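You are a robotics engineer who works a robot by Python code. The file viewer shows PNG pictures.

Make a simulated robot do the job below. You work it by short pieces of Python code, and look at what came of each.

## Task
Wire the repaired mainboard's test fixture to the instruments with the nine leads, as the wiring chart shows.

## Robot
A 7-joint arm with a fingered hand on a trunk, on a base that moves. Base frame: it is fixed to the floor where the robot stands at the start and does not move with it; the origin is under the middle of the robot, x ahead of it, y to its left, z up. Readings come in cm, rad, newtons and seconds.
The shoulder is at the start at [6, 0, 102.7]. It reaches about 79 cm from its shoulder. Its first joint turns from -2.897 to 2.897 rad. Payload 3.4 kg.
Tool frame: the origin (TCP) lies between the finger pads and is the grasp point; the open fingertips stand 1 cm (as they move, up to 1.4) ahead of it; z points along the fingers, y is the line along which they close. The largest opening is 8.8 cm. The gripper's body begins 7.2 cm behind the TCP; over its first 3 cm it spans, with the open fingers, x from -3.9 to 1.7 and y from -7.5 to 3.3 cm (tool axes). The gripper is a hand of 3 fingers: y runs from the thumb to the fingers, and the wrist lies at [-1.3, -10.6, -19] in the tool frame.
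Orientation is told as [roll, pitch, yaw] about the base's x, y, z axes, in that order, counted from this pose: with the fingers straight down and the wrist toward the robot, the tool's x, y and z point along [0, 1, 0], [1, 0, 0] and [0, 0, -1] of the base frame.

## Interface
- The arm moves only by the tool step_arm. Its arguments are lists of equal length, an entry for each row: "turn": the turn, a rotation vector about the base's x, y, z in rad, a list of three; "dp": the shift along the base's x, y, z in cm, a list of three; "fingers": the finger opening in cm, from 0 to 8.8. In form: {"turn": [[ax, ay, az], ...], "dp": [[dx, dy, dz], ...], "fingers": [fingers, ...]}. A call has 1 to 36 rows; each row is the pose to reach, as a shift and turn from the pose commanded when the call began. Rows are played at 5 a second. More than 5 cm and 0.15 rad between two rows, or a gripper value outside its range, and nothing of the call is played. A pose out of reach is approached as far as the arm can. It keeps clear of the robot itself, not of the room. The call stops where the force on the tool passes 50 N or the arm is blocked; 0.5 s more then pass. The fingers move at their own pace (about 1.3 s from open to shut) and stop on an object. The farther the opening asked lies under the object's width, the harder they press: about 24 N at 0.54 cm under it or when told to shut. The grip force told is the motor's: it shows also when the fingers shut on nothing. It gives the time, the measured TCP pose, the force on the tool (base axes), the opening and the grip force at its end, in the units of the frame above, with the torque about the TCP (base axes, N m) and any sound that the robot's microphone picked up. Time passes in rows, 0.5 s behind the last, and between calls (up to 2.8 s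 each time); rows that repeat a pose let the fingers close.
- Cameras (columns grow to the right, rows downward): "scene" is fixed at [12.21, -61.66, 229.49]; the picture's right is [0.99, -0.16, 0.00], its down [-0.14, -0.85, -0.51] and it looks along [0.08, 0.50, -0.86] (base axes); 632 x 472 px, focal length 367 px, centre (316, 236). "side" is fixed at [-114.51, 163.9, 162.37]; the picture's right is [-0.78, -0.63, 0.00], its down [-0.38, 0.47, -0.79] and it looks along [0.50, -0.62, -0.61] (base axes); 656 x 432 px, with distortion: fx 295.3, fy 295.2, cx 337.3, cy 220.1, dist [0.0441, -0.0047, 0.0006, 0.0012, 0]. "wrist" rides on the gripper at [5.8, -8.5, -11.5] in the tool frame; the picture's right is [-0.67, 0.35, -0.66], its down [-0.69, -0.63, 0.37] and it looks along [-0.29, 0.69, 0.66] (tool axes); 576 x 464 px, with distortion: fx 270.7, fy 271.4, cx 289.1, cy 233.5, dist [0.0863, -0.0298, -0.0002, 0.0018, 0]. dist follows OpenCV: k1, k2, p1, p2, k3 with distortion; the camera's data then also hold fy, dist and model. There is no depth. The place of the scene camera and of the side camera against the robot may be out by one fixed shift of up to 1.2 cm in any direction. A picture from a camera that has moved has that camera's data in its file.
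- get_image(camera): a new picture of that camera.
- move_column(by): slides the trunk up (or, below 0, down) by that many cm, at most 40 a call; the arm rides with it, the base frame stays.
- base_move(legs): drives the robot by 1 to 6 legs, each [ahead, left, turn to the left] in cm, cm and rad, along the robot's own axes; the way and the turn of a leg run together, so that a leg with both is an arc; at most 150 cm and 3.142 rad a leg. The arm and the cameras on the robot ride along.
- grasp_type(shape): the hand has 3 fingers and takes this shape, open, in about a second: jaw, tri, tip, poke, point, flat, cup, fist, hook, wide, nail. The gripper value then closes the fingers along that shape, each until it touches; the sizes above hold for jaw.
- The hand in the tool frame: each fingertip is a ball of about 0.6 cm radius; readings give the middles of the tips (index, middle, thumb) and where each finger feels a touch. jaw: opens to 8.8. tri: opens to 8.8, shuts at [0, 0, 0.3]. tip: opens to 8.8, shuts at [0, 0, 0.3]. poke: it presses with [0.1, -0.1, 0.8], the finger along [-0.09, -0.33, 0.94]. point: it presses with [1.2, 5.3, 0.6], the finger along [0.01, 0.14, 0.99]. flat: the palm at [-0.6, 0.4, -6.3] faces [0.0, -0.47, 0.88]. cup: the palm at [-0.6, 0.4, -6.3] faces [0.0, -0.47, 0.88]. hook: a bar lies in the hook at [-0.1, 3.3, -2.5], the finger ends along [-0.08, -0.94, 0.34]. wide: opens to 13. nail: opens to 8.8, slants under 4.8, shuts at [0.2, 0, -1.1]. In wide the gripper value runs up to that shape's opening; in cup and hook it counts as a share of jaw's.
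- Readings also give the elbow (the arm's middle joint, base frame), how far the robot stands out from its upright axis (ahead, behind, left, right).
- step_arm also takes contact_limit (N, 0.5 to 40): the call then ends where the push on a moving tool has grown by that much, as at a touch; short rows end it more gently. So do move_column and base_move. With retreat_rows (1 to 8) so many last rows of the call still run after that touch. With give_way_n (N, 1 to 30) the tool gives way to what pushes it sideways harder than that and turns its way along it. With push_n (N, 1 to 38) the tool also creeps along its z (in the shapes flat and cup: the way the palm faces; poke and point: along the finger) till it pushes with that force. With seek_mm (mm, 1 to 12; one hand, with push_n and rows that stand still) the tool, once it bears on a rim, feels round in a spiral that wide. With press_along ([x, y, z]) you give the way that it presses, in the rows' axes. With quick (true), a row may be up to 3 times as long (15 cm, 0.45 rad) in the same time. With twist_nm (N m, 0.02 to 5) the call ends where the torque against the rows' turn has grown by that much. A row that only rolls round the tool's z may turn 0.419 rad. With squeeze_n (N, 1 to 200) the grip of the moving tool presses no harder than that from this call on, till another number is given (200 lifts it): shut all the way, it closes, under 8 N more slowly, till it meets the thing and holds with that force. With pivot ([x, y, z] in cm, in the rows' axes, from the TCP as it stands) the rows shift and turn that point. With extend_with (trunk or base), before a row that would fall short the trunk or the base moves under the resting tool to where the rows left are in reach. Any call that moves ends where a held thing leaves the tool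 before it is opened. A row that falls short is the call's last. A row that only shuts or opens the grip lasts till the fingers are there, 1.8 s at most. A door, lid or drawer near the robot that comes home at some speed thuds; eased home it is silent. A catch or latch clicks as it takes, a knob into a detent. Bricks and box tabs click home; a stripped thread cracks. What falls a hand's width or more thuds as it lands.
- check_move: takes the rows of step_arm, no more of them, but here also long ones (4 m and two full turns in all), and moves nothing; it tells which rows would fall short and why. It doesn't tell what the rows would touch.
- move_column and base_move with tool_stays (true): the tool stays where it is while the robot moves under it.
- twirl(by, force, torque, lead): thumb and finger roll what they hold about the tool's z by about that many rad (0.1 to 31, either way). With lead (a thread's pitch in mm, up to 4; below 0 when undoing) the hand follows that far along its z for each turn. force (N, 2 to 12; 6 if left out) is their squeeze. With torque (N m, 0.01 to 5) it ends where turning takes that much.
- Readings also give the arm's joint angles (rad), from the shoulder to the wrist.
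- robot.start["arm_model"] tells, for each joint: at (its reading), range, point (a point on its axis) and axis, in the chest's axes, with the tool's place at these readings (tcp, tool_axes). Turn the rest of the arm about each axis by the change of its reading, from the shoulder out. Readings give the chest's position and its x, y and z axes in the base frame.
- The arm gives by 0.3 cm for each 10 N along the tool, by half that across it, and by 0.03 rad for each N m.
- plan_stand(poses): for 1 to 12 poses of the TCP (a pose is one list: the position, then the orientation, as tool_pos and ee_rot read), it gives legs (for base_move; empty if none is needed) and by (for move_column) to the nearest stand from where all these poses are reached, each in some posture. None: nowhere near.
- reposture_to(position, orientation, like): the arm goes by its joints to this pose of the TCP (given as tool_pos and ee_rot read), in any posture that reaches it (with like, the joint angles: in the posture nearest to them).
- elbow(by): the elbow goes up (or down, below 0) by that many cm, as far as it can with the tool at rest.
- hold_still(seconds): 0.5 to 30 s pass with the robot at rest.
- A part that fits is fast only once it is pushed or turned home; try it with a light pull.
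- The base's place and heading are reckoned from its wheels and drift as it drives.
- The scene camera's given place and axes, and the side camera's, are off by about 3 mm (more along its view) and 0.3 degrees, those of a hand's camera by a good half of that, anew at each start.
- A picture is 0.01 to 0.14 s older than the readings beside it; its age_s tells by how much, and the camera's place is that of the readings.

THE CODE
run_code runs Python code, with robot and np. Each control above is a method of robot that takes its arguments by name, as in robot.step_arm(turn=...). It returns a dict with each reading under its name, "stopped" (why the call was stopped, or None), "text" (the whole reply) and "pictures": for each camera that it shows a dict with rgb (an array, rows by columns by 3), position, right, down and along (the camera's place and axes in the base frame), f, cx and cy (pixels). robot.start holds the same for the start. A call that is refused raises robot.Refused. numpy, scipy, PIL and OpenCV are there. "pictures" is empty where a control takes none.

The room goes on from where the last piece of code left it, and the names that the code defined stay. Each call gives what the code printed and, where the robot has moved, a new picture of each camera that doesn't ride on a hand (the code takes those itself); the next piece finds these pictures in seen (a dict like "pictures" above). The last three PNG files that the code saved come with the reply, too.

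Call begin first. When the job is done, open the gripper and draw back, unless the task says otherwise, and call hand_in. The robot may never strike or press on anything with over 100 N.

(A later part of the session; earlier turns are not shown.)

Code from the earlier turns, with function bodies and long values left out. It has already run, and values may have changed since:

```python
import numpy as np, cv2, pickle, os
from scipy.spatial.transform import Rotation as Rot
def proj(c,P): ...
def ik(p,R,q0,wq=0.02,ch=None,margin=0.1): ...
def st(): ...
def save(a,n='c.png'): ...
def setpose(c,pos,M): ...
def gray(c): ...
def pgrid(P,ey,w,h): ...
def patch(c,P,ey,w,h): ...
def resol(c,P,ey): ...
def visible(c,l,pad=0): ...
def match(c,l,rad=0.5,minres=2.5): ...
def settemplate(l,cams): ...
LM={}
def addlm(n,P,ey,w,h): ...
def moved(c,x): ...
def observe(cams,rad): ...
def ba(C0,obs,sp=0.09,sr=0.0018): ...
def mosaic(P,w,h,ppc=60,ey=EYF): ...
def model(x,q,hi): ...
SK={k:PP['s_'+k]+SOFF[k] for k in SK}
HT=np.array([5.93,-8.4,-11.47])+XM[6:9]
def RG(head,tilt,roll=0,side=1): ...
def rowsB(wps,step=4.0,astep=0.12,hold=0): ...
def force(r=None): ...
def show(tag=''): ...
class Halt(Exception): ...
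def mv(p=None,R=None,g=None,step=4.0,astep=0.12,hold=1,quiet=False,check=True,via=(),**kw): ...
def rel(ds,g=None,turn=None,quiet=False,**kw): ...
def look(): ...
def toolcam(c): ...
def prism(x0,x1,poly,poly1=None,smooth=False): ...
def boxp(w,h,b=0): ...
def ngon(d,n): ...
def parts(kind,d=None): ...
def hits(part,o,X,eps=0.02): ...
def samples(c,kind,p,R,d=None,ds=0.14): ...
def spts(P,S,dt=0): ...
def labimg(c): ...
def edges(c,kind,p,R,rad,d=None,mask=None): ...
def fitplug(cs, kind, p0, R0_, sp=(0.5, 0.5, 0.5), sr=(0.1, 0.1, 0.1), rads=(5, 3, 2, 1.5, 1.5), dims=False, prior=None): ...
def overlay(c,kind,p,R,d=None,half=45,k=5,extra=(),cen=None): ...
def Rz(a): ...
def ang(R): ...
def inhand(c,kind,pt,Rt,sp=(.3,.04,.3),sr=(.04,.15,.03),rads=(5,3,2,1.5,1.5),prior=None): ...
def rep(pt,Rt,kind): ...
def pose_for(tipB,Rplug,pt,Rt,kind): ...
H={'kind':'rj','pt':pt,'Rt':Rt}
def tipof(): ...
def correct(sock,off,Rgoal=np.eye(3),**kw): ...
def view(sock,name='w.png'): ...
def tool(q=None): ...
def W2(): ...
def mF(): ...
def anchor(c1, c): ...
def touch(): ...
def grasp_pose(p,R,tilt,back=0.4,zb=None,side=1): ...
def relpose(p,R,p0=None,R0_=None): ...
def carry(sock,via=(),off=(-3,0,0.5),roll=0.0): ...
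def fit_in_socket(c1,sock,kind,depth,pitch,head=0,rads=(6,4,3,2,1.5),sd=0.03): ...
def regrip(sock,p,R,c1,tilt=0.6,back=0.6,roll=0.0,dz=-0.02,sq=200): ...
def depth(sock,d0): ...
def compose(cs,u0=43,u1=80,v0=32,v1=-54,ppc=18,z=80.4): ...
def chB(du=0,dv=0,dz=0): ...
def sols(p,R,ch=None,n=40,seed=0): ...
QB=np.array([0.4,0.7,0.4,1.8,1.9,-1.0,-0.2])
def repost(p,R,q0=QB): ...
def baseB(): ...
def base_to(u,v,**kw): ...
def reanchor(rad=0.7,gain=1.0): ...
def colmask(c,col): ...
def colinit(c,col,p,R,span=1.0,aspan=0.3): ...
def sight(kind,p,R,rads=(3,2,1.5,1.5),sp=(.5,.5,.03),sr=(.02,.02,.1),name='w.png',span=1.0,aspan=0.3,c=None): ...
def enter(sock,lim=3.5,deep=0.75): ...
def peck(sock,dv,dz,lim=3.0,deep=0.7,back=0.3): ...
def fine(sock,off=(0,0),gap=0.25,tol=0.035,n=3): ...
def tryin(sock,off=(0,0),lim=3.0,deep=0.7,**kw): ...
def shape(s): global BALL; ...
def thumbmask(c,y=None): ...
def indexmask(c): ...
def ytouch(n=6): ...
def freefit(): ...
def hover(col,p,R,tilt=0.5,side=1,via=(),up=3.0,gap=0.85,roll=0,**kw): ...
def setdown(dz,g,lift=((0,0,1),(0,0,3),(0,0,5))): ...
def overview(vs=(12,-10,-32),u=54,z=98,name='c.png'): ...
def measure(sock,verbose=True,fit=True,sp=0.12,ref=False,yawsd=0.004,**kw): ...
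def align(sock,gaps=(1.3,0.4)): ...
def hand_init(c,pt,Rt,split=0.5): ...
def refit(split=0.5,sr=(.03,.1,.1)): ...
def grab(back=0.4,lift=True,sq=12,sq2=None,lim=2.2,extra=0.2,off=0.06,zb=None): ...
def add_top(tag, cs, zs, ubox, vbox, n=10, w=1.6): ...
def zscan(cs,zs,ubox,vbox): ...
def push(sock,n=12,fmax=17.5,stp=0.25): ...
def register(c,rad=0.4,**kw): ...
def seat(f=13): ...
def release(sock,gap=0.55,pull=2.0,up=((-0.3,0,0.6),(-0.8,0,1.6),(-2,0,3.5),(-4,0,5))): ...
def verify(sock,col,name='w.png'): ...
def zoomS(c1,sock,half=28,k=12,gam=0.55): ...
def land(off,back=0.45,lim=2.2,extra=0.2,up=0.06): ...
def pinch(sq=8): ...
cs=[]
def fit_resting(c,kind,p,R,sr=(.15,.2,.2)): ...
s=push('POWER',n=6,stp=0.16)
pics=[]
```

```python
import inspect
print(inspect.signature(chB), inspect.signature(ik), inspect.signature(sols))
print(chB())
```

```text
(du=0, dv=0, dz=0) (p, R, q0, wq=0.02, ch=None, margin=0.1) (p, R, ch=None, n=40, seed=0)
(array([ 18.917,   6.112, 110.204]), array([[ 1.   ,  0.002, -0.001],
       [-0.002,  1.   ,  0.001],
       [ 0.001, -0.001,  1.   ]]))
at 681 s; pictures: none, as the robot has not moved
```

```python
def chat(u,v,z=110.2):
    c=chB(); return (np.array([u,v,z]),c[1])
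poses={'pinkL':([55.2,22,81],RG(1.57,0.5)),'pinkLhi':([55.2,20,87],RG(1.57,0.5)),'SOUND':([75.3,-8,84.7],RG(0,0.55)),
 'blackL':([52.6,12,81],RG(1.57,0.5)),'blackLhi':([52.6,10,87],RG(1.57,0.5)),'OUT-':([75.3,24.6,84.7],RG(0,0.6)),
 'yelL':([50.1,19,81],RG(1.57,0.45)),'yelLhi':([50.1,17,87],RG(1.57,0.45)),'VOLTS':([75.3,19.6,93.4],RG(0,0.5)),
 'greyL':([47.2,12,81],RG(1.57,0.5)),'greyLhi':([47.2,10,87],RG(1.57,0.5)),'DISK':([75.3,-5,84.7],RG(0,0.55))}
for b in ((13,4),(10,4),(10,10),(8,6)):
    print(b)
    for k,(p_,R_) in poses.items():
        q,e,pts=ik(np.array(p_,float),R_,QB,ch=chat(*b)); print('   ',k,q.round(2),round(e,2))
```

```text
(13, 4)
    pinkL [ 0.65  1.09  0.86  2.31  0.2  -0.64 -0.4 ] 0.0
    pinkLhi [ 0.88  0.93  1.07  2.41  0.42 -0.52 -0.58] 0.0
    SOUND [ 0.26  0.99  0.31  1.51  1.5  -0.8  -0.19] 0.0
    blackL [ 1.21  1.19  0.91  2.44  0.1  -0.47 -0.77] 0.0
    blackLhi [ 1.42  1.01  1.14  2.47  0.44 -0.31 -0.98] 4.37
    OUT- [-0.44  1.37  0.41  0.79  1.8  -1.33 -0.24] 0.0
    yelL [ 0.7   0.98  0.79  2.47  0.09 -0.74 -0.31] 3.32
    yelLhi [ 1.11  0.83  1.15  2.47  0.34 -0.55 -0.54] 13.21
    VOLTS [-0.26  1.07  0.49  1.04  1.87 -1.37 -0.4 ] 0.0
    greyL [ 1.3   1.1   0.84  2.47 -0.13 -0.54 -0.6 ] 12.38
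    greyLhi [ 0.68  0.18  0.42  2.47 -0.94 -0.62  0.87] 23.1
    DISK [ 0.2   0.99  0.32  1.51  1.53 -0.85 -0.18] 0.0
(10, 4)
    pinkL [ 0.65  1.13  0.87  2.2   0.26 -0.57 -0.49] 0.0
    pinkLhi [ 0.83  0.95  1.05  2.3   0.48 -0.45 -0.64] 0.0
    SOUND [ 0.23  1.07  0.3   1.33  1.58 -0.81 -0.32] 0.0
    blackL [ 1.15  1.21  0.94  2.33  0.2  -0.42 -0.82] 0.0
    blackLhi [ 1.31  1.01  1.12  2.41  0.51 -0.28 -0.99] 0.0
    OUT- [-0.52  1.6   0.39  0.31  1.85 -1.36 -0.48] 0.32
    yelL [ 0.73  1.03  0.84  2.41  0.16 -0.66 -0.41] 0.0
    yelLhi [ 1.01  0.88  1.1   2.47  0.4  -0.51 -0.61] 3.57
    VOLTS [-0.31  1.21  0.46  0.76  1.88 -1.4  -0.55] 0.0
    greyL [ 1.24  1.17  0.88  2.47  0.01 -0.5  -0.7 ] 4.04
    greyLhi [ 1.54  1.    1.17  2.47  0.4  -0.32 -0.98] 11.86
    DISK [ 0.18  1.08  0.32  1.33  1.6  -0.86 -0.3 ] 0.0
(10, 10)
    pinkL [ 0.92  1.18  0.92  2.24  0.24 -0.46 -0.69] 0.0
    pinkLhi [ 1.09  1.    1.09  2.32  0.5  -0.34 -0.85] 0.0
    SOUND [ 0.33  1.09  0.28  1.29  1.57 -0.71 -0.4 ] 0.0
    blackL [ 1.36  1.23  0.95  2.29  0.35 -0.24 -1.13] 0.0
    blackLhi [ 1.46  0.97  1.08  2.35  0.67 -0.08 -1.26] 0.0
    OUT- [-0.31  1.33  0.39  0.86  1.77 -1.23 -0.28] 0.0
    yelL [ 1.07  1.11  0.89  2.43  0.11 -0.52 -0.65] 0.0
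    yelLhi [ 1.31  0.94  1.14  2.47  0.43 -0.37 -0.88] 4.08
    VOLTS [-0.15  1.07  0.47  1.04  1.85 -1.28 -0.49] 0.0
    greyL [ 1.54  1.23  0.92  2.47  0.22 -0.29 -1.13] 0.36
    greyLhi [ 1.69  0.98  1.13  2.47  0.58 -0.11 -1.29] 5.54
    DISK [ 0.28  1.08  0.29  1.32  1.57 -0.76 -0.36] 0.0
(8, 6)
    pinkL [ 0.72  1.16  0.9   2.14  0.29 -0.49 -0.6 ] 0.0
    pinkLhi [ 0.87  0.97  1.04  2.23  0.53 -0.38 -0.74] 0.0
    SOUND [ 0.25  1.15  0.3   1.18  1.63 -0.79 -0.44] 0.0
    blackL [ 1.18  1.23  0.95  2.25  0.3  -0.33 -0.95] 0.0
    blackLhi [ 1.3   1.    1.09  2.32  0.59 -0.19 -1.09] 0.0
    OUT- [-0.5   1.67  0.39  0.17  1.86 -1.34 -0.58] 1.0
    yelL [ 0.83  1.08  0.87  2.35  0.18 -0.57 -0.53] 0.0
    yelLhi [ 1.07  0.92  1.1   2.45  0.45 -0.44 -0.73] 0.0
    VOLTS [-0.3   1.28  0.45  0.62  1.88 -1.38 -0.64] 0.0
    greyL [ 1.32  1.22  0.92  2.44  0.14 -0.41 -0.88] 0.0
    greyLhi [ 1.5   1.01  1.14  2.47  0.48 -0.25 -1.08] 4.22
    DISK [ 0.2   1.14  0.31  1.19  1.64 -0.84 -0.41] 0.0
at 681 s; pictures: none, as the robot has not moved
```

```python
base_to(11,6,tool_stays=True)
reanchor()
hover('pink',[55.3,23],np.radians(90),tilt=0.55,roll=0.05,via=[([56,14,92],RG(1.4,0.4))],gap=0.8)
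print(H['p'],np.degrees(ang(H['R'])))
```

```text
B [59.94  7.96 95.94] F [-0.5 -0.4  0. ] T [-0.02 -0.02 -0.01] w 1.72 gf 0.0 q [ 0.28  0.21  0.44  2.21  1.89 -0.4  -1.3 ] | 
 base (array([11.314,  6.001]), np.float64(-0.003512162951556874))
register n 30 d [ 0.034 -0.09   0.051] mrad [ 0.3 -0.7  2.5]
 B [55.32 20.94 84.02] F [-0.1 -0.8  0. ] T [ 0.03  0.02 -0.03] w 1.91 gf 0.0 q [ 0.74  0.92  0.85  2.29  0.08 -0.39 -0.19] | mean force: [0.26, 0.54, -0.45]
 plug [55.99 24.6  80.61] hpr [73.  -0.1  0. ] (84, 0.29)
[55.986 24.597 80.613] [72.975 -0.108  0.018]
at 686 s; pictures: scene, side, w.png
```

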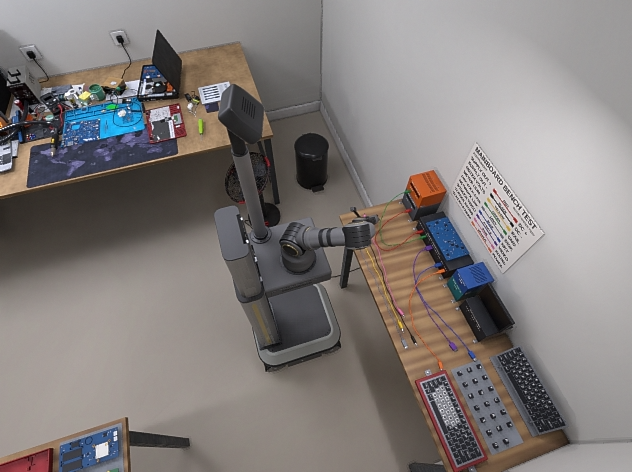

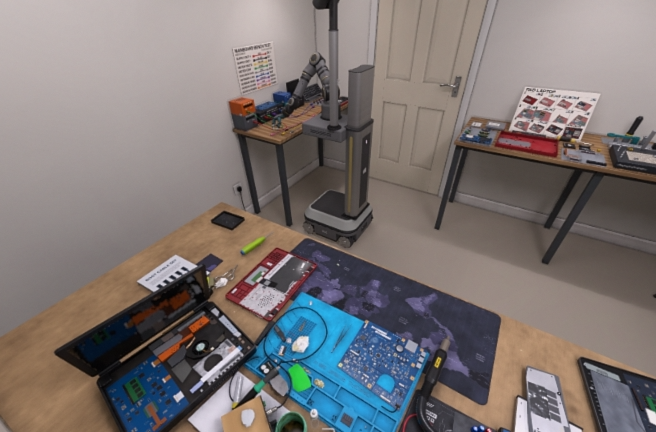

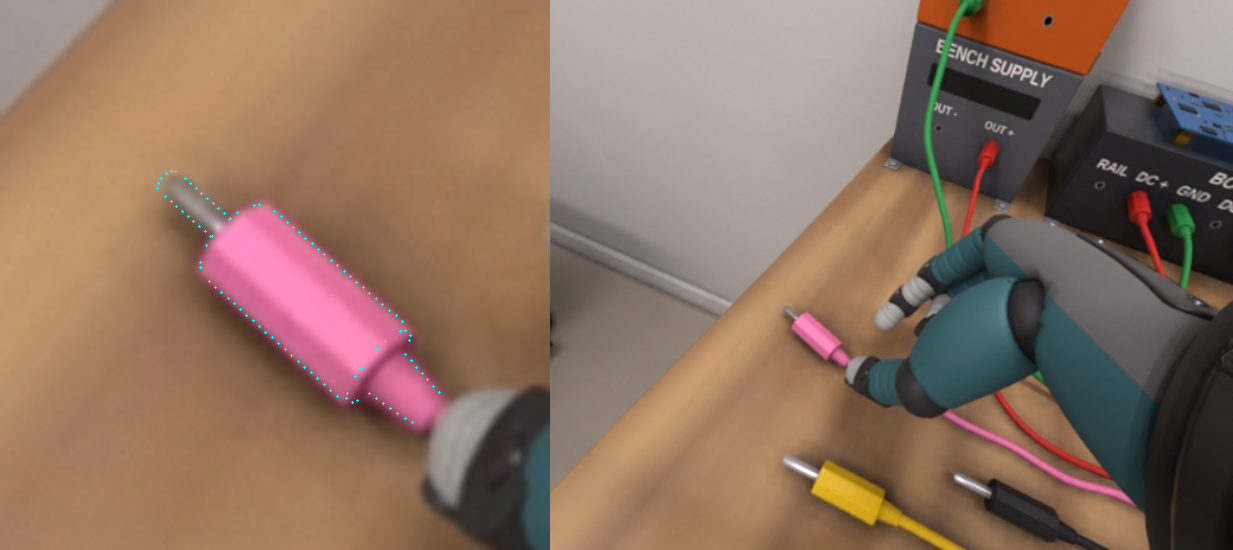

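```python
mv([58,12,95],RG(1.1,0.35),via=[([55.3,20,88],RG(1.5,0.5))],hold=1)
poses={'greyR':([48.6,-36.3,81],RG(-1.57,0.55)),'greyRhi':([48.6,-34,88],RG(-1.57,0.55)),'mid':([58,-28,90],RG(-0.8,0.55)),'DATA':([75.3,-23,84.7],RG(0,0.55))}
for b in ((19,-2),(19,-8),(19,-14),(16,-10)):
    print(b)
    for k,(p_,R_) in poses.items():
        q,e,pts=ik(np.array(p_,float),R_,QB,ch=chat(*b)); print('   ',k,q.round(2),round(e,2))
```

```text
B [58.29 11.85 94.95] F [-0.4  0.4  0. ] T [ 0.02 -0.04  0.  ] w 1.91 gf 0.1 q [ 0.4   0.17  0.55  2.37  1.07 -0.21 -0.44] | 
(19, -2)
    greyR [ 0.69  0.97  0.1   1.67  2.17 -1.13  0.3 ] 0.0
    greyRhi [ 0.67  0.73  0.14  1.82  2.24 -1.21  0.25] 0.0
    mid [ 0.53  0.55  0.23  2.09  1.82 -0.97  0.14] 0.0
    DATA [ 0.5   0.87  0.29  1.76  1.22 -0.67 -0.04] 0.0
(19, -8)
    greyR [ 0.58  0.91  0.13  1.82  2.21 -1.13  0.44] 0.0
    greyRhi [ 0.57  0.67  0.18  1.96  2.3  -1.22  0.37] 0.0
    mid [ 0.43  0.53  0.31  2.15  1.9  -1.06  0.24] 0.0
    DATA [ 0.39  0.85  0.32  1.82  1.29 -0.77  0.01] 0.0
(19, -14)
    greyR [ 0.48  0.87  0.17  1.93  2.28 -1.14  0.56] 0.0
    greyRhi [ 0.48  0.63  0.24  2.04  2.37 -1.25  0.49] 0.0
    mid [ 0.32  0.53  0.38  2.16  2.   -1.15  0.32] 0.0
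    DATA [ 0.27  0.85  0.35  1.83  1.38 -0.86  0.04] 0.0
(16, -10)
    greyR [ 0.54  0.95  0.17  1.73  2.26 -1.2   0.44] 0.0
    greyRhi [ 0.52  0.72  0.22  1.86  2.34 -1.3   0.39] 0.0
    mid [ 0.37  0.6   0.33  2.03  1.95 -1.13  0.21] 0.0
    DATA [ 0.31  0.91  0.31  1.68  1.41 -0.79 -0.08] 0.0
at 688 s; pictures: scene, side
```

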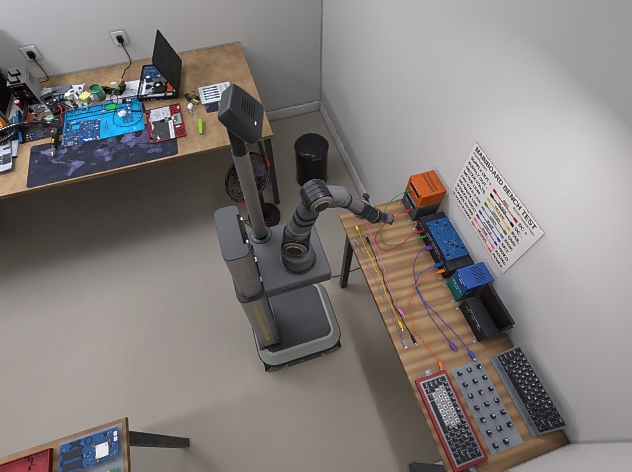

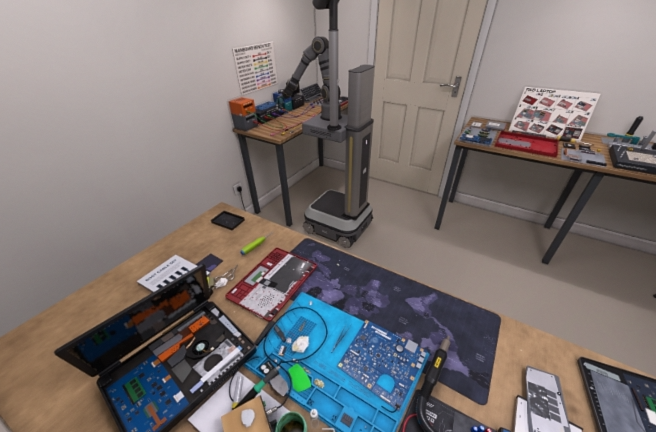

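```python
mv([58,4,96],RG(0.2,0.3),hold=1)
base_to(17,-8)
print(tool()[0].round(1)); reanchor(1.0); reanchor()
hover('grey',[48.6,-36.8],np.radians(-90),tilt=0.55,via=[([57,-22,94],RG(-0.7,0.45))],gap=0.7)
print(H['p'],np.degrees(ang(H['R'])))
```

```text
B [57.74  4.03 95.95] F [-0.5  1.4 -0.1] T [ 0.02 -0.03  0.  ] w 1.91 gf 0.0 q [ 0.24  0.27  0.49  2.18  1.97 -0.86 -0.58] | 
 B [63.31 -9.71 95.99] F [-0.1  0.3 -0.2] T [ 0.01 -0.03  0.02] w 1.91 gf 0.0 q [ 0.24  0.26  0.49  2.18  1.97 -0.86 -0.58] | 
 base (array([17.239, -7.757]), np.float64(-0.000990177381653523))
[63.3 -9.7 96. ]
register n 21 d [-0.135  0.096 -0.107] mrad [ 0.9 -0.7 -0.3]
register n 21 d [ 0.    -0.     0.002] mrad [ 1.  -0.6 -0.1]
 B [ 48.61 -34.78  83.75] F [ 0.7  0.3 -0.3] T [0.01 0.01 0.03] w 2.23 gf 0.1 q [ 0.48  0.85  0.08  1.79  2.33 -1.18  0.36] | mean force: [0.06, -0.2, -0.97]
 plug [ 48.37 -37.55  80.43] hpr [-89.5   0.1   0. ] (28, 0.22)
[ 48.374 -37.554  80.43 ] [-89.485   0.07    0.001]
at 696 s; pictures: scene, side, w.png
```

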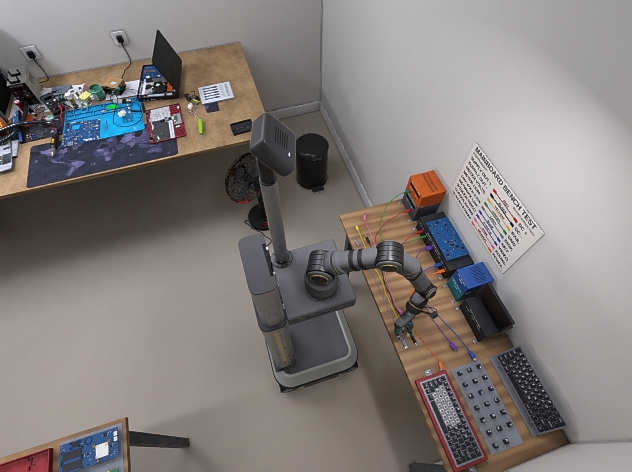

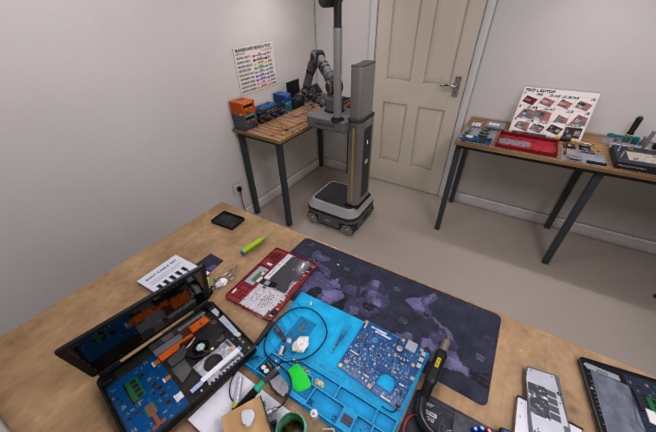

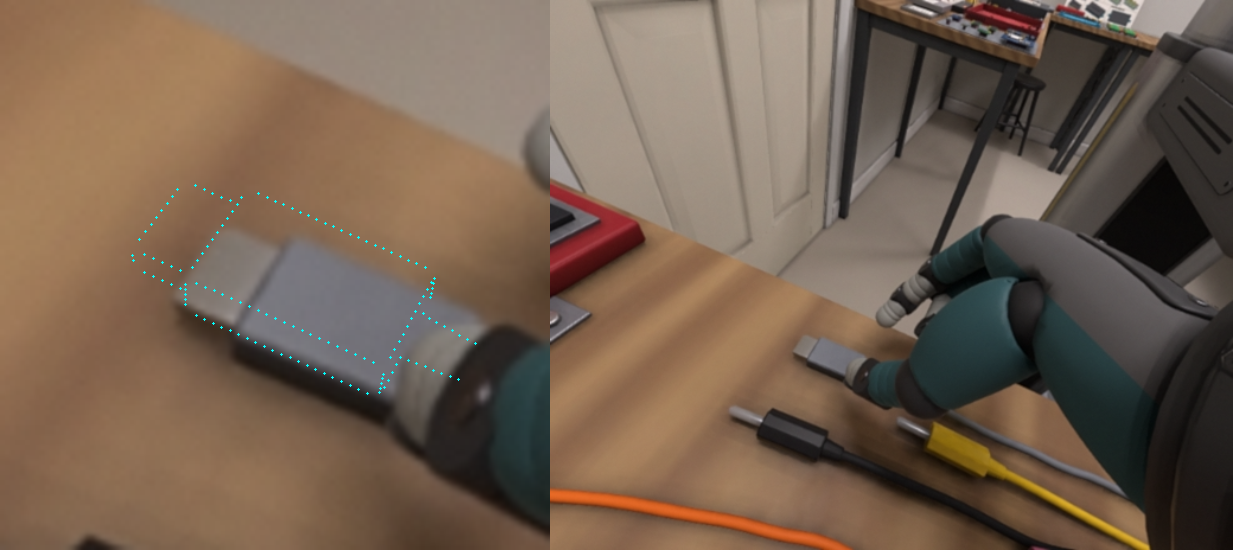

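```python
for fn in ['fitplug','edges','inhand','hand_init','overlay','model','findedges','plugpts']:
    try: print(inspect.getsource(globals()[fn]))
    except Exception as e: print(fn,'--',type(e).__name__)
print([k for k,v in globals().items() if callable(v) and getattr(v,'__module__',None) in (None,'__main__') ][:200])
c=H['c']; p2,R2,d,q=fit_resting(c,'usba',np.array([48.8,-36.6,80.43]),Rz(-np.pi/2),sr=(.01,.01,.1))
print(p2.round(2),np.degrees(ang(R2)).round(1),q); save(overlay(c,'usba',p2,R2,half=50),'w.png')
```

```text
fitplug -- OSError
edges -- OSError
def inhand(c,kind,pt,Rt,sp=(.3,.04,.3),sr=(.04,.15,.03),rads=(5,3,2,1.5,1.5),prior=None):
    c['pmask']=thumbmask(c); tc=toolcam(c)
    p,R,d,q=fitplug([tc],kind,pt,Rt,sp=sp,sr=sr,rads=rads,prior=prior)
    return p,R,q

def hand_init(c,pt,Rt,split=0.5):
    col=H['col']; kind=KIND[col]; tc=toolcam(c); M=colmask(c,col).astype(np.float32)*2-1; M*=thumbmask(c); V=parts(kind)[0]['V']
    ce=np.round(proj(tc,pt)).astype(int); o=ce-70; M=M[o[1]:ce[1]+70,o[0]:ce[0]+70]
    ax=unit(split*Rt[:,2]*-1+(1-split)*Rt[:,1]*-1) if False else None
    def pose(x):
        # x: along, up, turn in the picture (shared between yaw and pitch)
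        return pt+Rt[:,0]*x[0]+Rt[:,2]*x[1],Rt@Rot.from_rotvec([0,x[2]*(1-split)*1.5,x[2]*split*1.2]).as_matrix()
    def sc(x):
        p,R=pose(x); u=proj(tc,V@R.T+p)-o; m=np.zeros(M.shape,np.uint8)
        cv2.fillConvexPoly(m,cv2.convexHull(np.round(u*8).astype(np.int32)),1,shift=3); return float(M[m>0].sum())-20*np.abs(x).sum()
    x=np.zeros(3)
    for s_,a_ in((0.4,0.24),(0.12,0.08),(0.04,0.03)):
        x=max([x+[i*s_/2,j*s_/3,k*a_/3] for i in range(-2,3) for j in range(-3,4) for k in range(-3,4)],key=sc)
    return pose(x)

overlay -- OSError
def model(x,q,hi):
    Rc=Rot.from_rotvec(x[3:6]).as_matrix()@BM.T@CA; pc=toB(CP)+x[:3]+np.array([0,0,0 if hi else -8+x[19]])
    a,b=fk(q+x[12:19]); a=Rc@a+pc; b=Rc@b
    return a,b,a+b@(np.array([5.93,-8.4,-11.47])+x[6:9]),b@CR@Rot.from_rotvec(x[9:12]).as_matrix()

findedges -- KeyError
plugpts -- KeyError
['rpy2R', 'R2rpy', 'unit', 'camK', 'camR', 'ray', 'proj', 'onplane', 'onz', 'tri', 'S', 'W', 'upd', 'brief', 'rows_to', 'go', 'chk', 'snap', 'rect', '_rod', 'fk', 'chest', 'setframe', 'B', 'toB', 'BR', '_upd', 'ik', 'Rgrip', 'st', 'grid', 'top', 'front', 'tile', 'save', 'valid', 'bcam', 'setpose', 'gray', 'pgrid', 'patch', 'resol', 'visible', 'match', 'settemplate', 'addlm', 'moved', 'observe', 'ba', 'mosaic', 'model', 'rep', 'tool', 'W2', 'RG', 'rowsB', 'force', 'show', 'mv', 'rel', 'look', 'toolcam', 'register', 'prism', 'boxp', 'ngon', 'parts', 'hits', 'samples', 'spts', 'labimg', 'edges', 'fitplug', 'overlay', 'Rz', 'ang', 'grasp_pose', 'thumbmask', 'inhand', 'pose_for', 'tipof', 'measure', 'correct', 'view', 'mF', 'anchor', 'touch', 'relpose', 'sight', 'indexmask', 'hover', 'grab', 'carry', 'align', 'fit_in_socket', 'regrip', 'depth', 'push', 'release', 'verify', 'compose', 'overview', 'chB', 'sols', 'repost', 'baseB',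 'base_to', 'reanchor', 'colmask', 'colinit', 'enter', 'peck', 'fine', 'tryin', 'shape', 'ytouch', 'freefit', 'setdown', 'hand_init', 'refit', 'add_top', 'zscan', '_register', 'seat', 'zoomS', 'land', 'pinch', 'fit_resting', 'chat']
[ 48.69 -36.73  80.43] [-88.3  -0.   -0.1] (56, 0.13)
at 696 s; pictures: w.png
```

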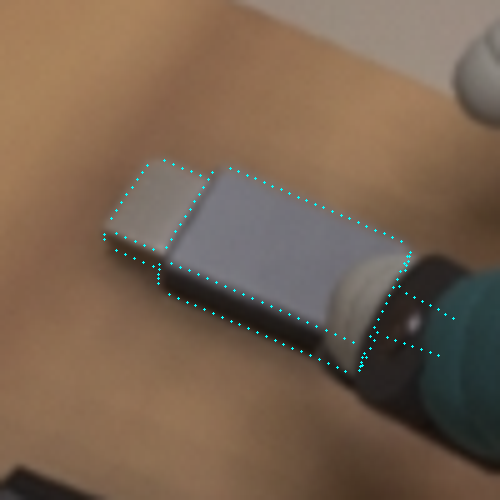

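```python
H['p'],H['R']=p2,R2
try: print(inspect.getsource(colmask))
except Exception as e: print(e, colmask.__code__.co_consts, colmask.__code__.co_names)
lab=cv2.cvtColor(cv2.GaussianBlur(c['rgb'],(0,0),0.8),cv2.COLOR_RGB2LAB).astype(int)
for nm,P in (('top',p2+[0,0,0.4]),('side',p2+[0.75,-0.6,0]),('tip',p2+[0,-1.8,0.2]),('table',p2+[0,-4,-0.4])):
    x,y=np.round(proj(c,P)).astype(int); print(nm,lab[y,x],c['rgb'][y,x])
print('thumb',lab[310,252],'index',lab[268,283], 'black',lab[362,205],lab[372,200])
save(np.hstack([c['rgb'],np.dstack([colmask(c,'grey')*255]*3).astype(np.uint8),np.dstack([colmask(c,'black')*255]*3).astype(np.uint8)]),'w.png')
```

```text
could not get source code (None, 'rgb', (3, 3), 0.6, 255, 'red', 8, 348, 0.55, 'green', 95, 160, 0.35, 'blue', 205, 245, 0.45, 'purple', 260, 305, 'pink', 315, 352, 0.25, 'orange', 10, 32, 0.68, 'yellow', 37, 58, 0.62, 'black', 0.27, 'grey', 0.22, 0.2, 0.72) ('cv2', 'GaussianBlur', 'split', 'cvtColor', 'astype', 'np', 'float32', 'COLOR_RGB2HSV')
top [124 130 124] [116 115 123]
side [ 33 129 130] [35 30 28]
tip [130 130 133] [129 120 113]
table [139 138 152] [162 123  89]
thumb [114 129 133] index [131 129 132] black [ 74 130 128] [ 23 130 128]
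at 696 s; pictures: w.png
```

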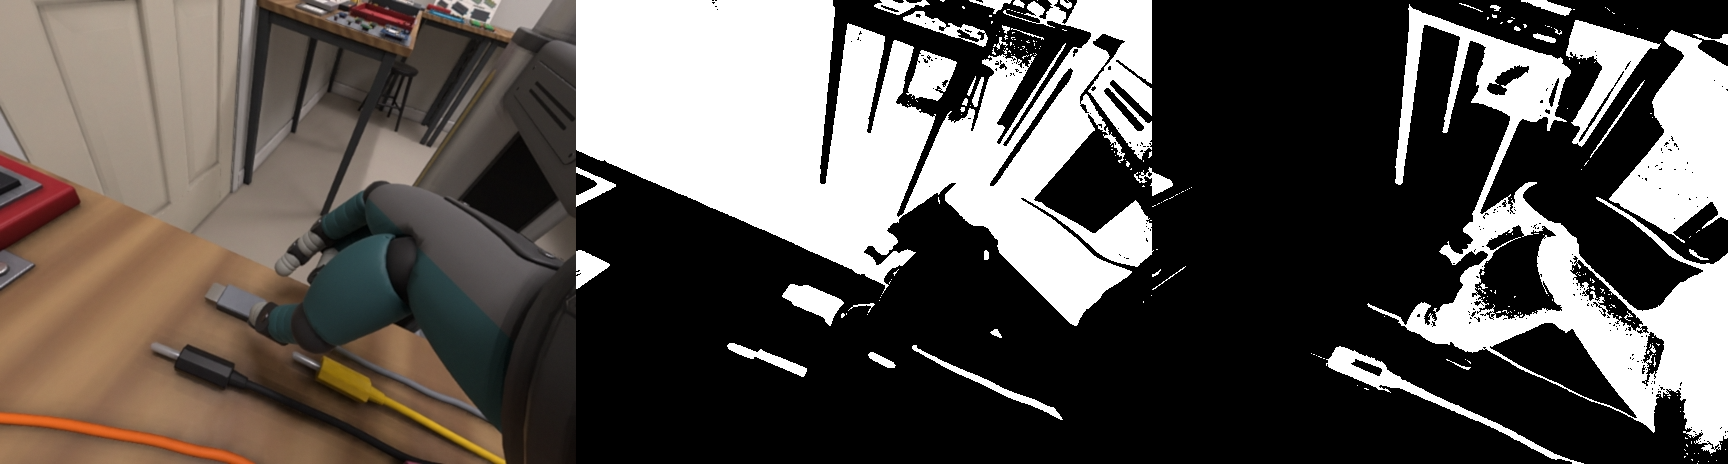

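```python
def refit(split=0.5,sr=(.03,.1,.1)):
    c=look(); plain=H['col'] in('grey','black')
    pt,Rt=(H['pt'].copy(),H['Rt'].copy()) if plain else hand_init(c,H['pt'],H['Rt'],split)
    y,ny=ytouch(4)
    if ny:
        pp=pt-Rt[:,0]*0.4
        if plain and split>0.8: pt=pt+np.array([0,y[0]-pp[1],0])
        else: pt=HT+(pt-HT)*(y[0]-HT[1])/(pp[1]-HT[1])
    H['pt'],H['Rt'],q=inhand(c,H['kind'],pt,Rt,sp=(.2,.01,.1),sr=sr,rads=(4,3,2,1.5,1.5) if plain else (2.5,2,1.5,1.5)); rep(H['pt'],H['Rt'],H['kind']); print(q,'touch',y,c['tips'])
    return overlay(toolcam(c),H['kind'],H['pt'],H['Rt'],half=55)
grab(back=0.45,sq=15,sq2=30,lim=3.0,off=0.0,extra=0.25)
```

```text
B [ 48.71 -36.03  81.1 ] F [-0.2  0.4  2.9] T [-0.02 -0.06  0.  ] w 2.03 gf 0.0 q [ 0.49  0.94  0.06  1.74  2.28 -1.13  0.36] | touch: [-, -, [-0.44, -1.93, 1.01]] ; stopped in row 11: the force on the tool changed by as much as was asked; the commanded pose now lies on the row's line, as far along as the tool got
 B [ 48.56 -36.13  80.95] F [0.2 0.3 1. ] T [-0.04  0.02  0.01] w 1.17 gf 6.4 q [ 0.49  0.94  0.06  1.74  2.28 -1.13  0.36] | mean force: [0.03, 0.21, 1.59] ; touch: [[0.12, 0.61, 0.24], -, [-0.05, -1.09, 0.31]]
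 in tool [ 0.37  -0.239  0.774] axis [ 0.852 -0.024  0.523] | bench tip [ 48.941 -39.079  80.488] head/pitch/roll deg [-86.9  -0.1  -0.4]
(71, 0.23) touch [-0.24  0.1 ] [[0.07, 0.96, 0.26], [-0.64, -0.32, -4.47], [0.05, -1.45, 0.22]]
 B [ 48.62 -36.12  83.94] F [-0.9 -0.3  0. ] T [ 0.01 -0.   -0.01] w 1.23 gf 11.1 q [ 0.5   0.85  0.07  1.78  2.3  -1.16  0.33] | mean force: [0.03, 0.32, 0.01] ; touch: [[-0.04, 0.72, 0.31], -, [-0.01, -0.91, 0.21]]
 in tool [ 0.343 -0.176  0.796] axis [ 0.854 -0.035  0.519] | bench tip [ 48.965 -39.057  83.456] head/pitch/roll deg [-86.2  -0.4  -0.5]
(70, 0.2) touch [-0.168  0.041] [[0.07, 0.96, 0.26], [-0.75, -0.23, -4.94], [0.01, -1.29, 0.22]]
at 703 s; pictures: scene, side, w.png
```

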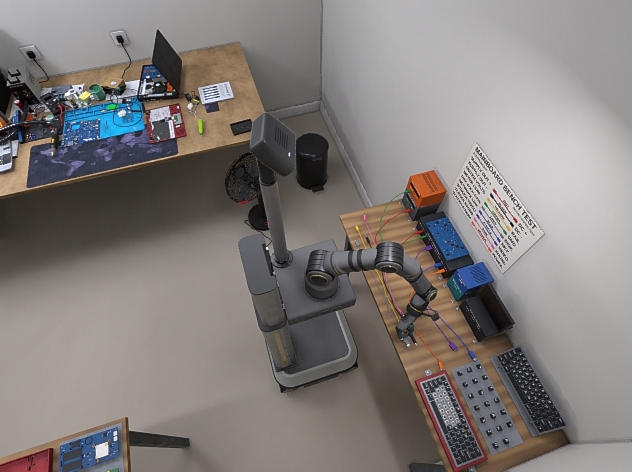

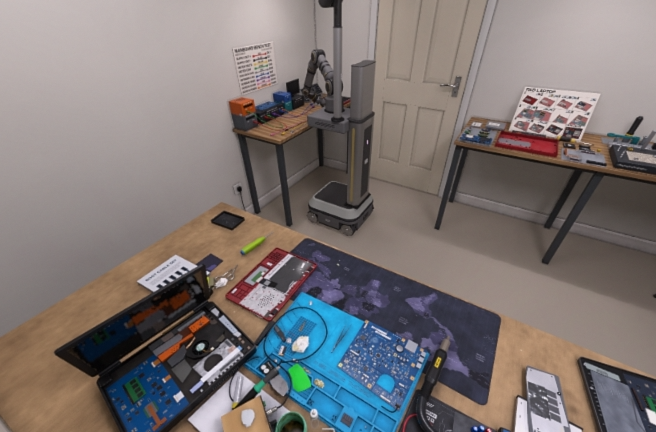

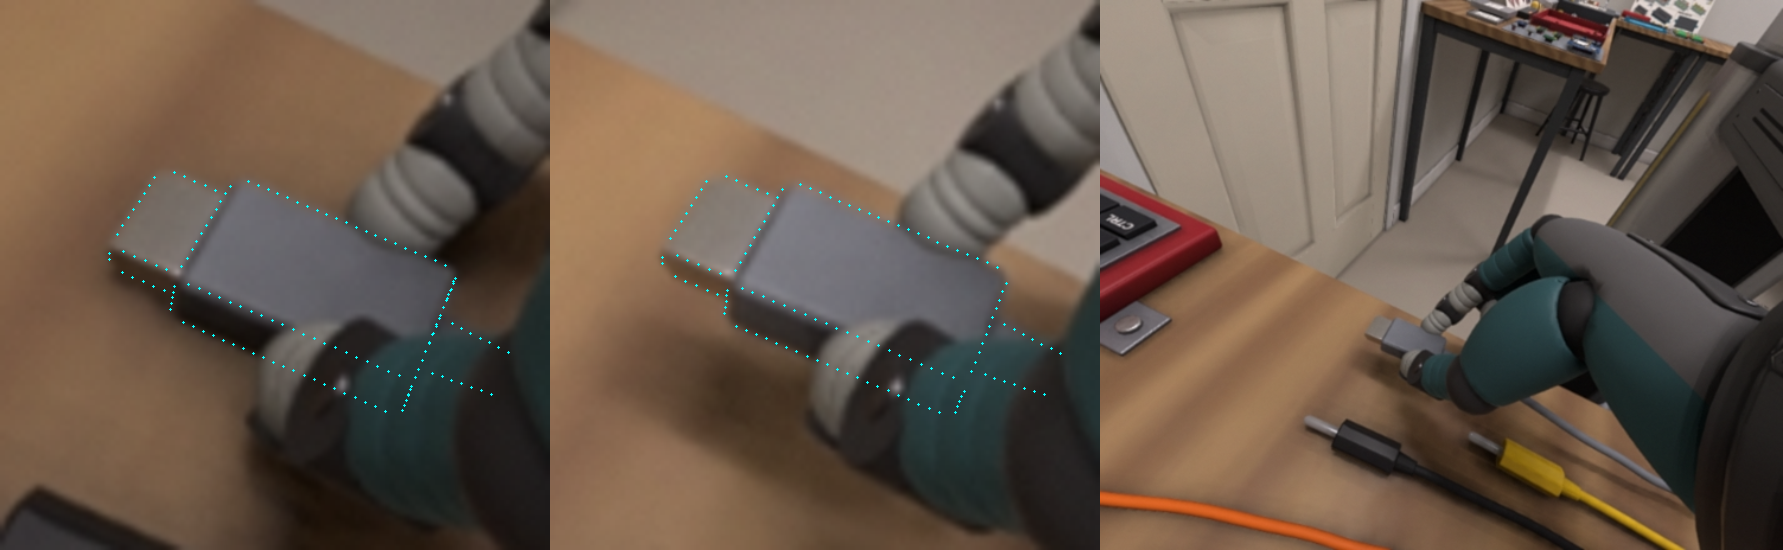

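```python
carry('DATA',via=[([49,-33,89],RG(-1.45,0.55)),([56,-26,90],RG(-0.9,0.55)),([66,-23,87.5],RG(-0.25,0.55))])
refit(0.4)
align('DATA')
save(zoomS(H['c'],'DATA'),'z.png')
```

```text
B [ 71.29 -23.15  85.52] F [ 0.2  0.1 -0.3] T [-0.02 -0.03  0.01] w 1.01 gf 10.6 q [ 0.24  0.76  0.14  1.88  1.39 -0.68  0.06] | mean force: [0.66, 0.34, -0.18] ; touch: [[0.23, 0.6, 0.26], -, [0.13, -0.97, 0.26]]
 in tool [ 0.509 -0.194  0.85 ] axis [ 0.882 -0.068  0.465] | bench tip [ 74.405 -22.917  85.192] head/pitch/roll deg [ 1.8 -3.4 -0.5]
(73, 0.24) touch [-0.173  0.048] [[0.23, 0.88, 0.28], [-0.75, -0.23, -4.94], [0.07, -1.44, 0.2]]
 tip [-2.8   0.14  0.61] hpr [ 2.1 -3.1 -0.4] (72, 0.27) lm 19 d [ 0.08  0.07 -0.12] pt [ 0.52 -0.2   0.86] ax [ 0.88  -0.074  0.47 ] w 1.01 gf 10.6
 tip [-1.28 -0.02  0.04] hpr [ 0.1  0.6 -0. ] (70, 0.37) lm 10 d [-0.08 -0.04  0.02] pt [ 0.52 -0.21  0.85] ax [ 0.874 -0.074  0.481] w 1.04 gf 10.3
 tip [-0.31  0.02  0.13] hpr [ 0.1 -1.9 -0.1] (65, 0.56) lm 7 d [ 0.03  0.02 -0.04] pt [ 0.6  -0.22  0.8 ] ax [ 0.891 -0.074  0.448] w 1.07 gf 10.9
at 710 s; pictures: scene, side, w.png, z.png
```

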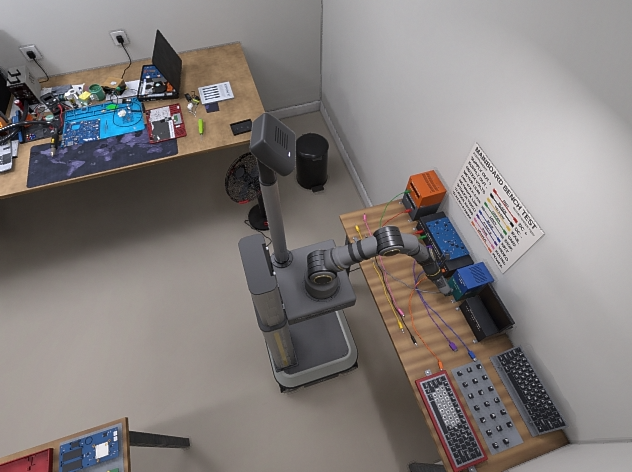

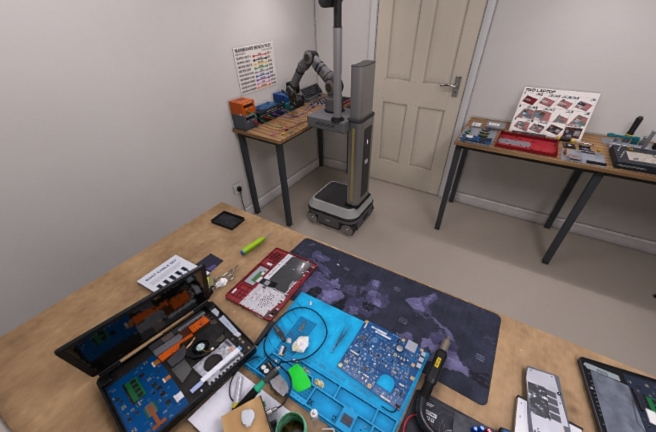

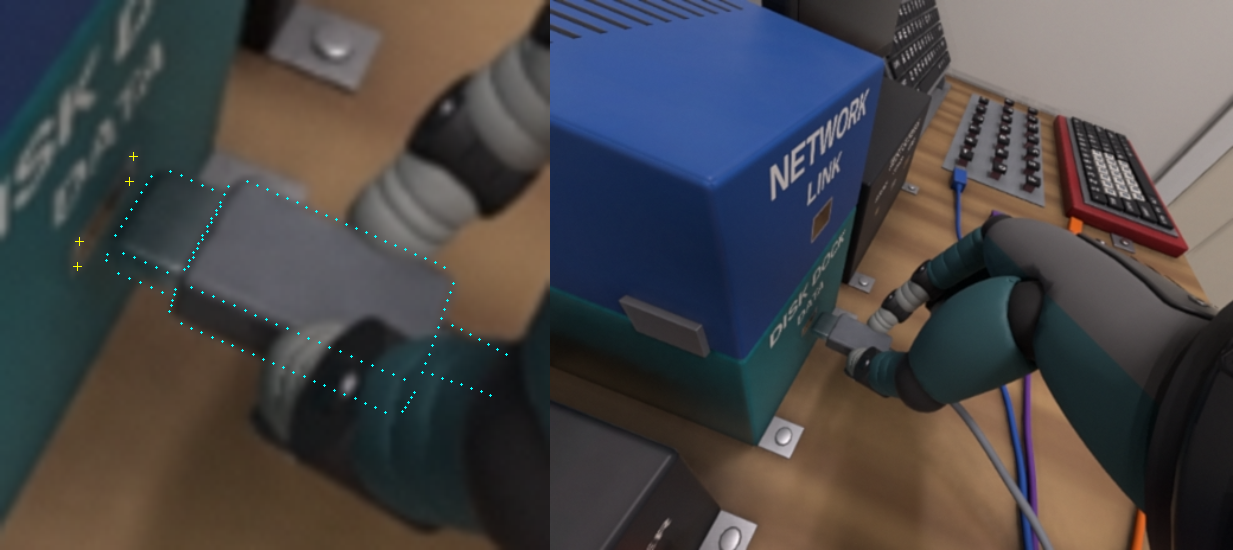

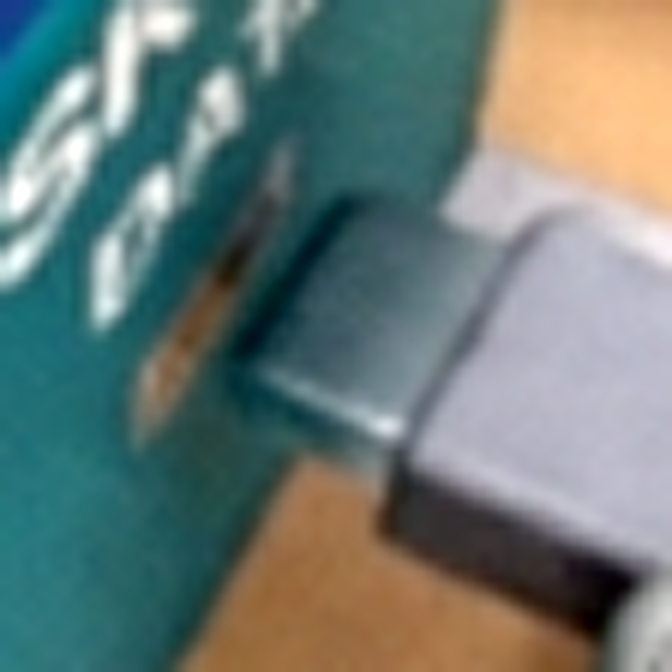

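```python
H['pt']=np.array([0.52,-0.2,0.86]); H['Rt']=H['Rt']@Rot.from_euler('y',-0.02).as_matrix()
print(H['Rt'][:,0])
measure('DATA',ref=True,yawsd=0.02)
d=tryin('DATA',lim=3.5,deep=0.6); print(d, mF().round(1)); measure('DATA',sp=0.12,sr=(.01,.05,.02)); view('DATA'); save(zoomS(H['c'],'DATA'),'z.png')
```

```text
[ 0.9   -0.075  0.43 ]
 tip [-0.32  0.01  0.23] hpr [-0.1 -4.6 -0.1] (72, 0.2) lm 7 d [ 0.03  0.02 -0.04] pt [ 0.59 -0.22  0.81] ax [ 0.911 -0.072  0.406] w 1.07 gf 10.9
 tip [-0.33  0.01  0.23] hpr [-0.1 -4.7 -0.2] (74, 0.26) lm 7 d [ 0.03  0.02 -0.04] pt [ 0.59 -0.22  0.81] ax [ 0.912 -0.072  0.404] w 1.07 gf 10.9
 tip [-0.19  0.04  0.05] hpr [-0.1 -5.  -0.2] (74, 0.29) lm 7 d [0.06 0.04 0.11] pt [ 0.59 -0.23  0.8 ] ax [ 0.913 -0.072  0.401] w 1.07 gf 10.7
 tip [-0.22 -0.03  0.  ] hpr [-0.1 -5.  -0.2] (69, 0.24) lm 7 d [ 0.14  0.01 -0.09] pt [ 0.59 -0.22  0.81] ax [ 0.913 -0.072  0.401] w 1.07 gf 11.4
 B [ 74.01 -23.13  84.72] F [-2.   0.1  0.2] T [ 0.02 -0.    0.03] w 1.03 gf 18.1 q [ 0.24  0.86  0.17  1.69  1.58 -0.72 -0.16] | touch: [[0.06, 0.61, 0.35], -, [0.23, -1.0, 0.17]] ; stopped in row 7: the force on the tool changed by as much as was asked; the commanded pose now lies on the row's line, as far along as the tool got
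 tip [-0.17 -0.    0.02] hpr [-0.  -5.1 -0.2] None lm 2 d [-0.03  0.   -0.03] pt [ 0.59 -0.22  0.81] ax [ 0.913 -0.072  0.401] w 1.03 gf 18.1
 tip [-0.29 -0.    0.  ] hpr [-0.  -5.7 -0.3] (80, 0.29) lm 2 d [-0.03  0.   -0.03] pt [ 0.46 -0.21  0.79] ax [ 0.918 -0.072  0.391] w 1.03 gf 18.1
-0.16518550528925857 [-2.   0.1  0.2]
 tip [-0.31  0.    0.02] hpr [-0.  -6.1 -0.3] (82, 0.34) lm 2 d [-0.03  0.   -0.03] pt [ 0.45 -0.22  0.78] ax [ 0.92  -0.072  0.385] w 1.03 gf 18.1
at 714 s; pictures: scene, side, w.png, z.png
```

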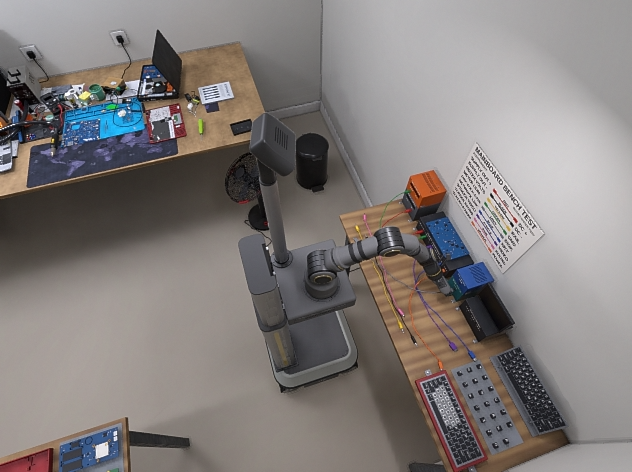

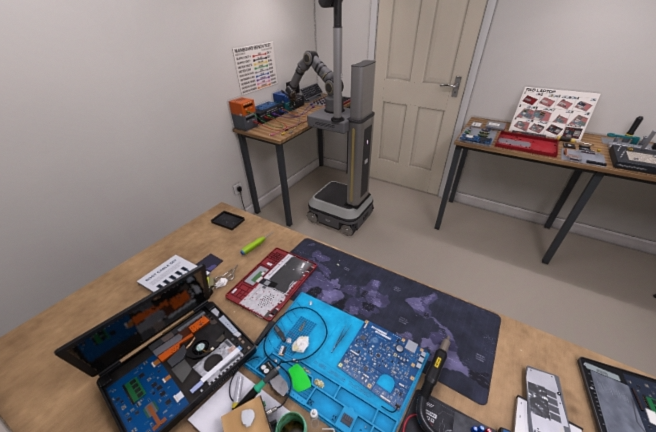

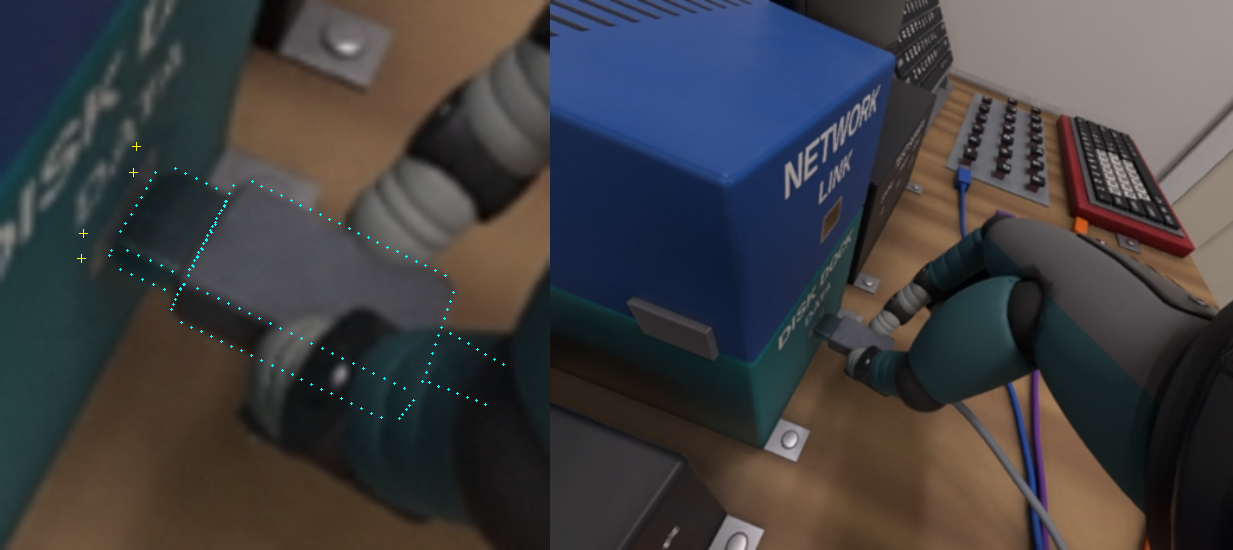

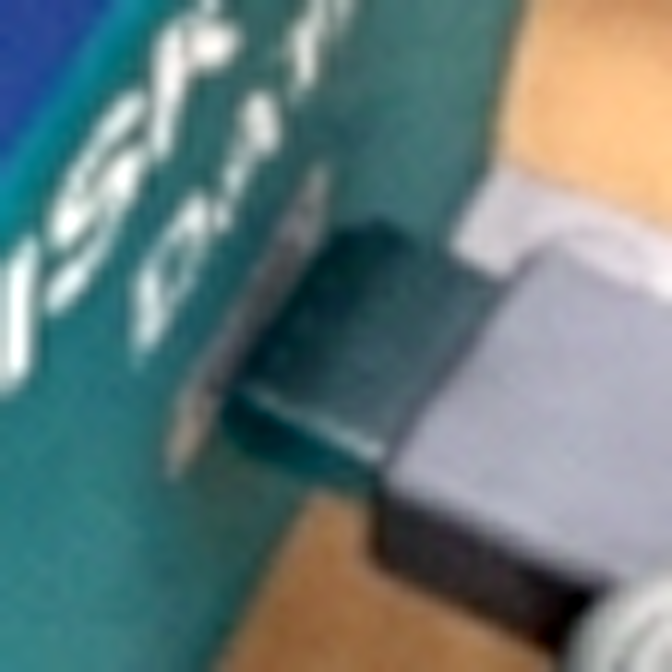

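```python
rel([[-0.3,0,0],[-0.8,0,0],[-1.2,0,0],[-1.2,0,0]],quiet=True)
def sockview(c,sock,w=0.63,h=0.255,half=22,k=12):
    uv=proj(c,SK[sock]); x,y=np.round(uv).astype(int)
    im=cv2.resize(c['rgb'][y-half:y+half,x-half:x+half],None,fx=k,fy=k,interpolation=cv2.INTER_CUBIC)
    im=((im/255.)**0.7*255).astype(np.uint8)
    for a in(-1,1):
        for b in(-1,1):
            q=(proj(c,SK[sock]+[0,a*w,b*h])-[x-half,y-half]+0.5)*k; cv2.drawMarker(im,(int(q[0]),int(q[1])),(255,255,0),cv2.MARKER_CROSS,9,1)
    return im
measure('DATA',ref=True,yawsd=0.02,sp=0.2)
save(np.hstack([sockview(c,'DATA') for c in (cs[0],cs[1],H['c'])]),'z.png'); view('DATA')
print(SK['DATA'],[ (k,np.round(v['p'],2) if 'p' in v else list(v.keys())) for k,v in LM.items() if 'DATA' in k or 'LINK' in k])
```

```text
tip [-1.28 -0.04  0.38] hpr [ -0.7 -13.6  -0.1] (76, 0.56) lm 10 d [ 0.11 -0.08  0.04] pt [ 0.51 -0.22  0.69] ax [ 0.964 -0.061  0.26 ] w 1.2 gf 10.2
[ 77.3   -22.967  84.445] [('s_DATA', ['P', 'ey', 'w', 'h', 'name', 'T', 'ref', 'C', 'res']), ('l_DATA', ['P', 'ey', 'w', 'h', 'name', 'T', 'ref', 'C', 'res']), ('s_LINK', ['P', 'ey', 'w', 'h', 'name', 'T', 'ref', 'C', 'res']), ('l_LINK', ['P', 'ey', 'w', 'h', 'name', 'T', 'ref', 'C', 'res'])]
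at 715 s; pictures: scene, side, z.png, w.png
```

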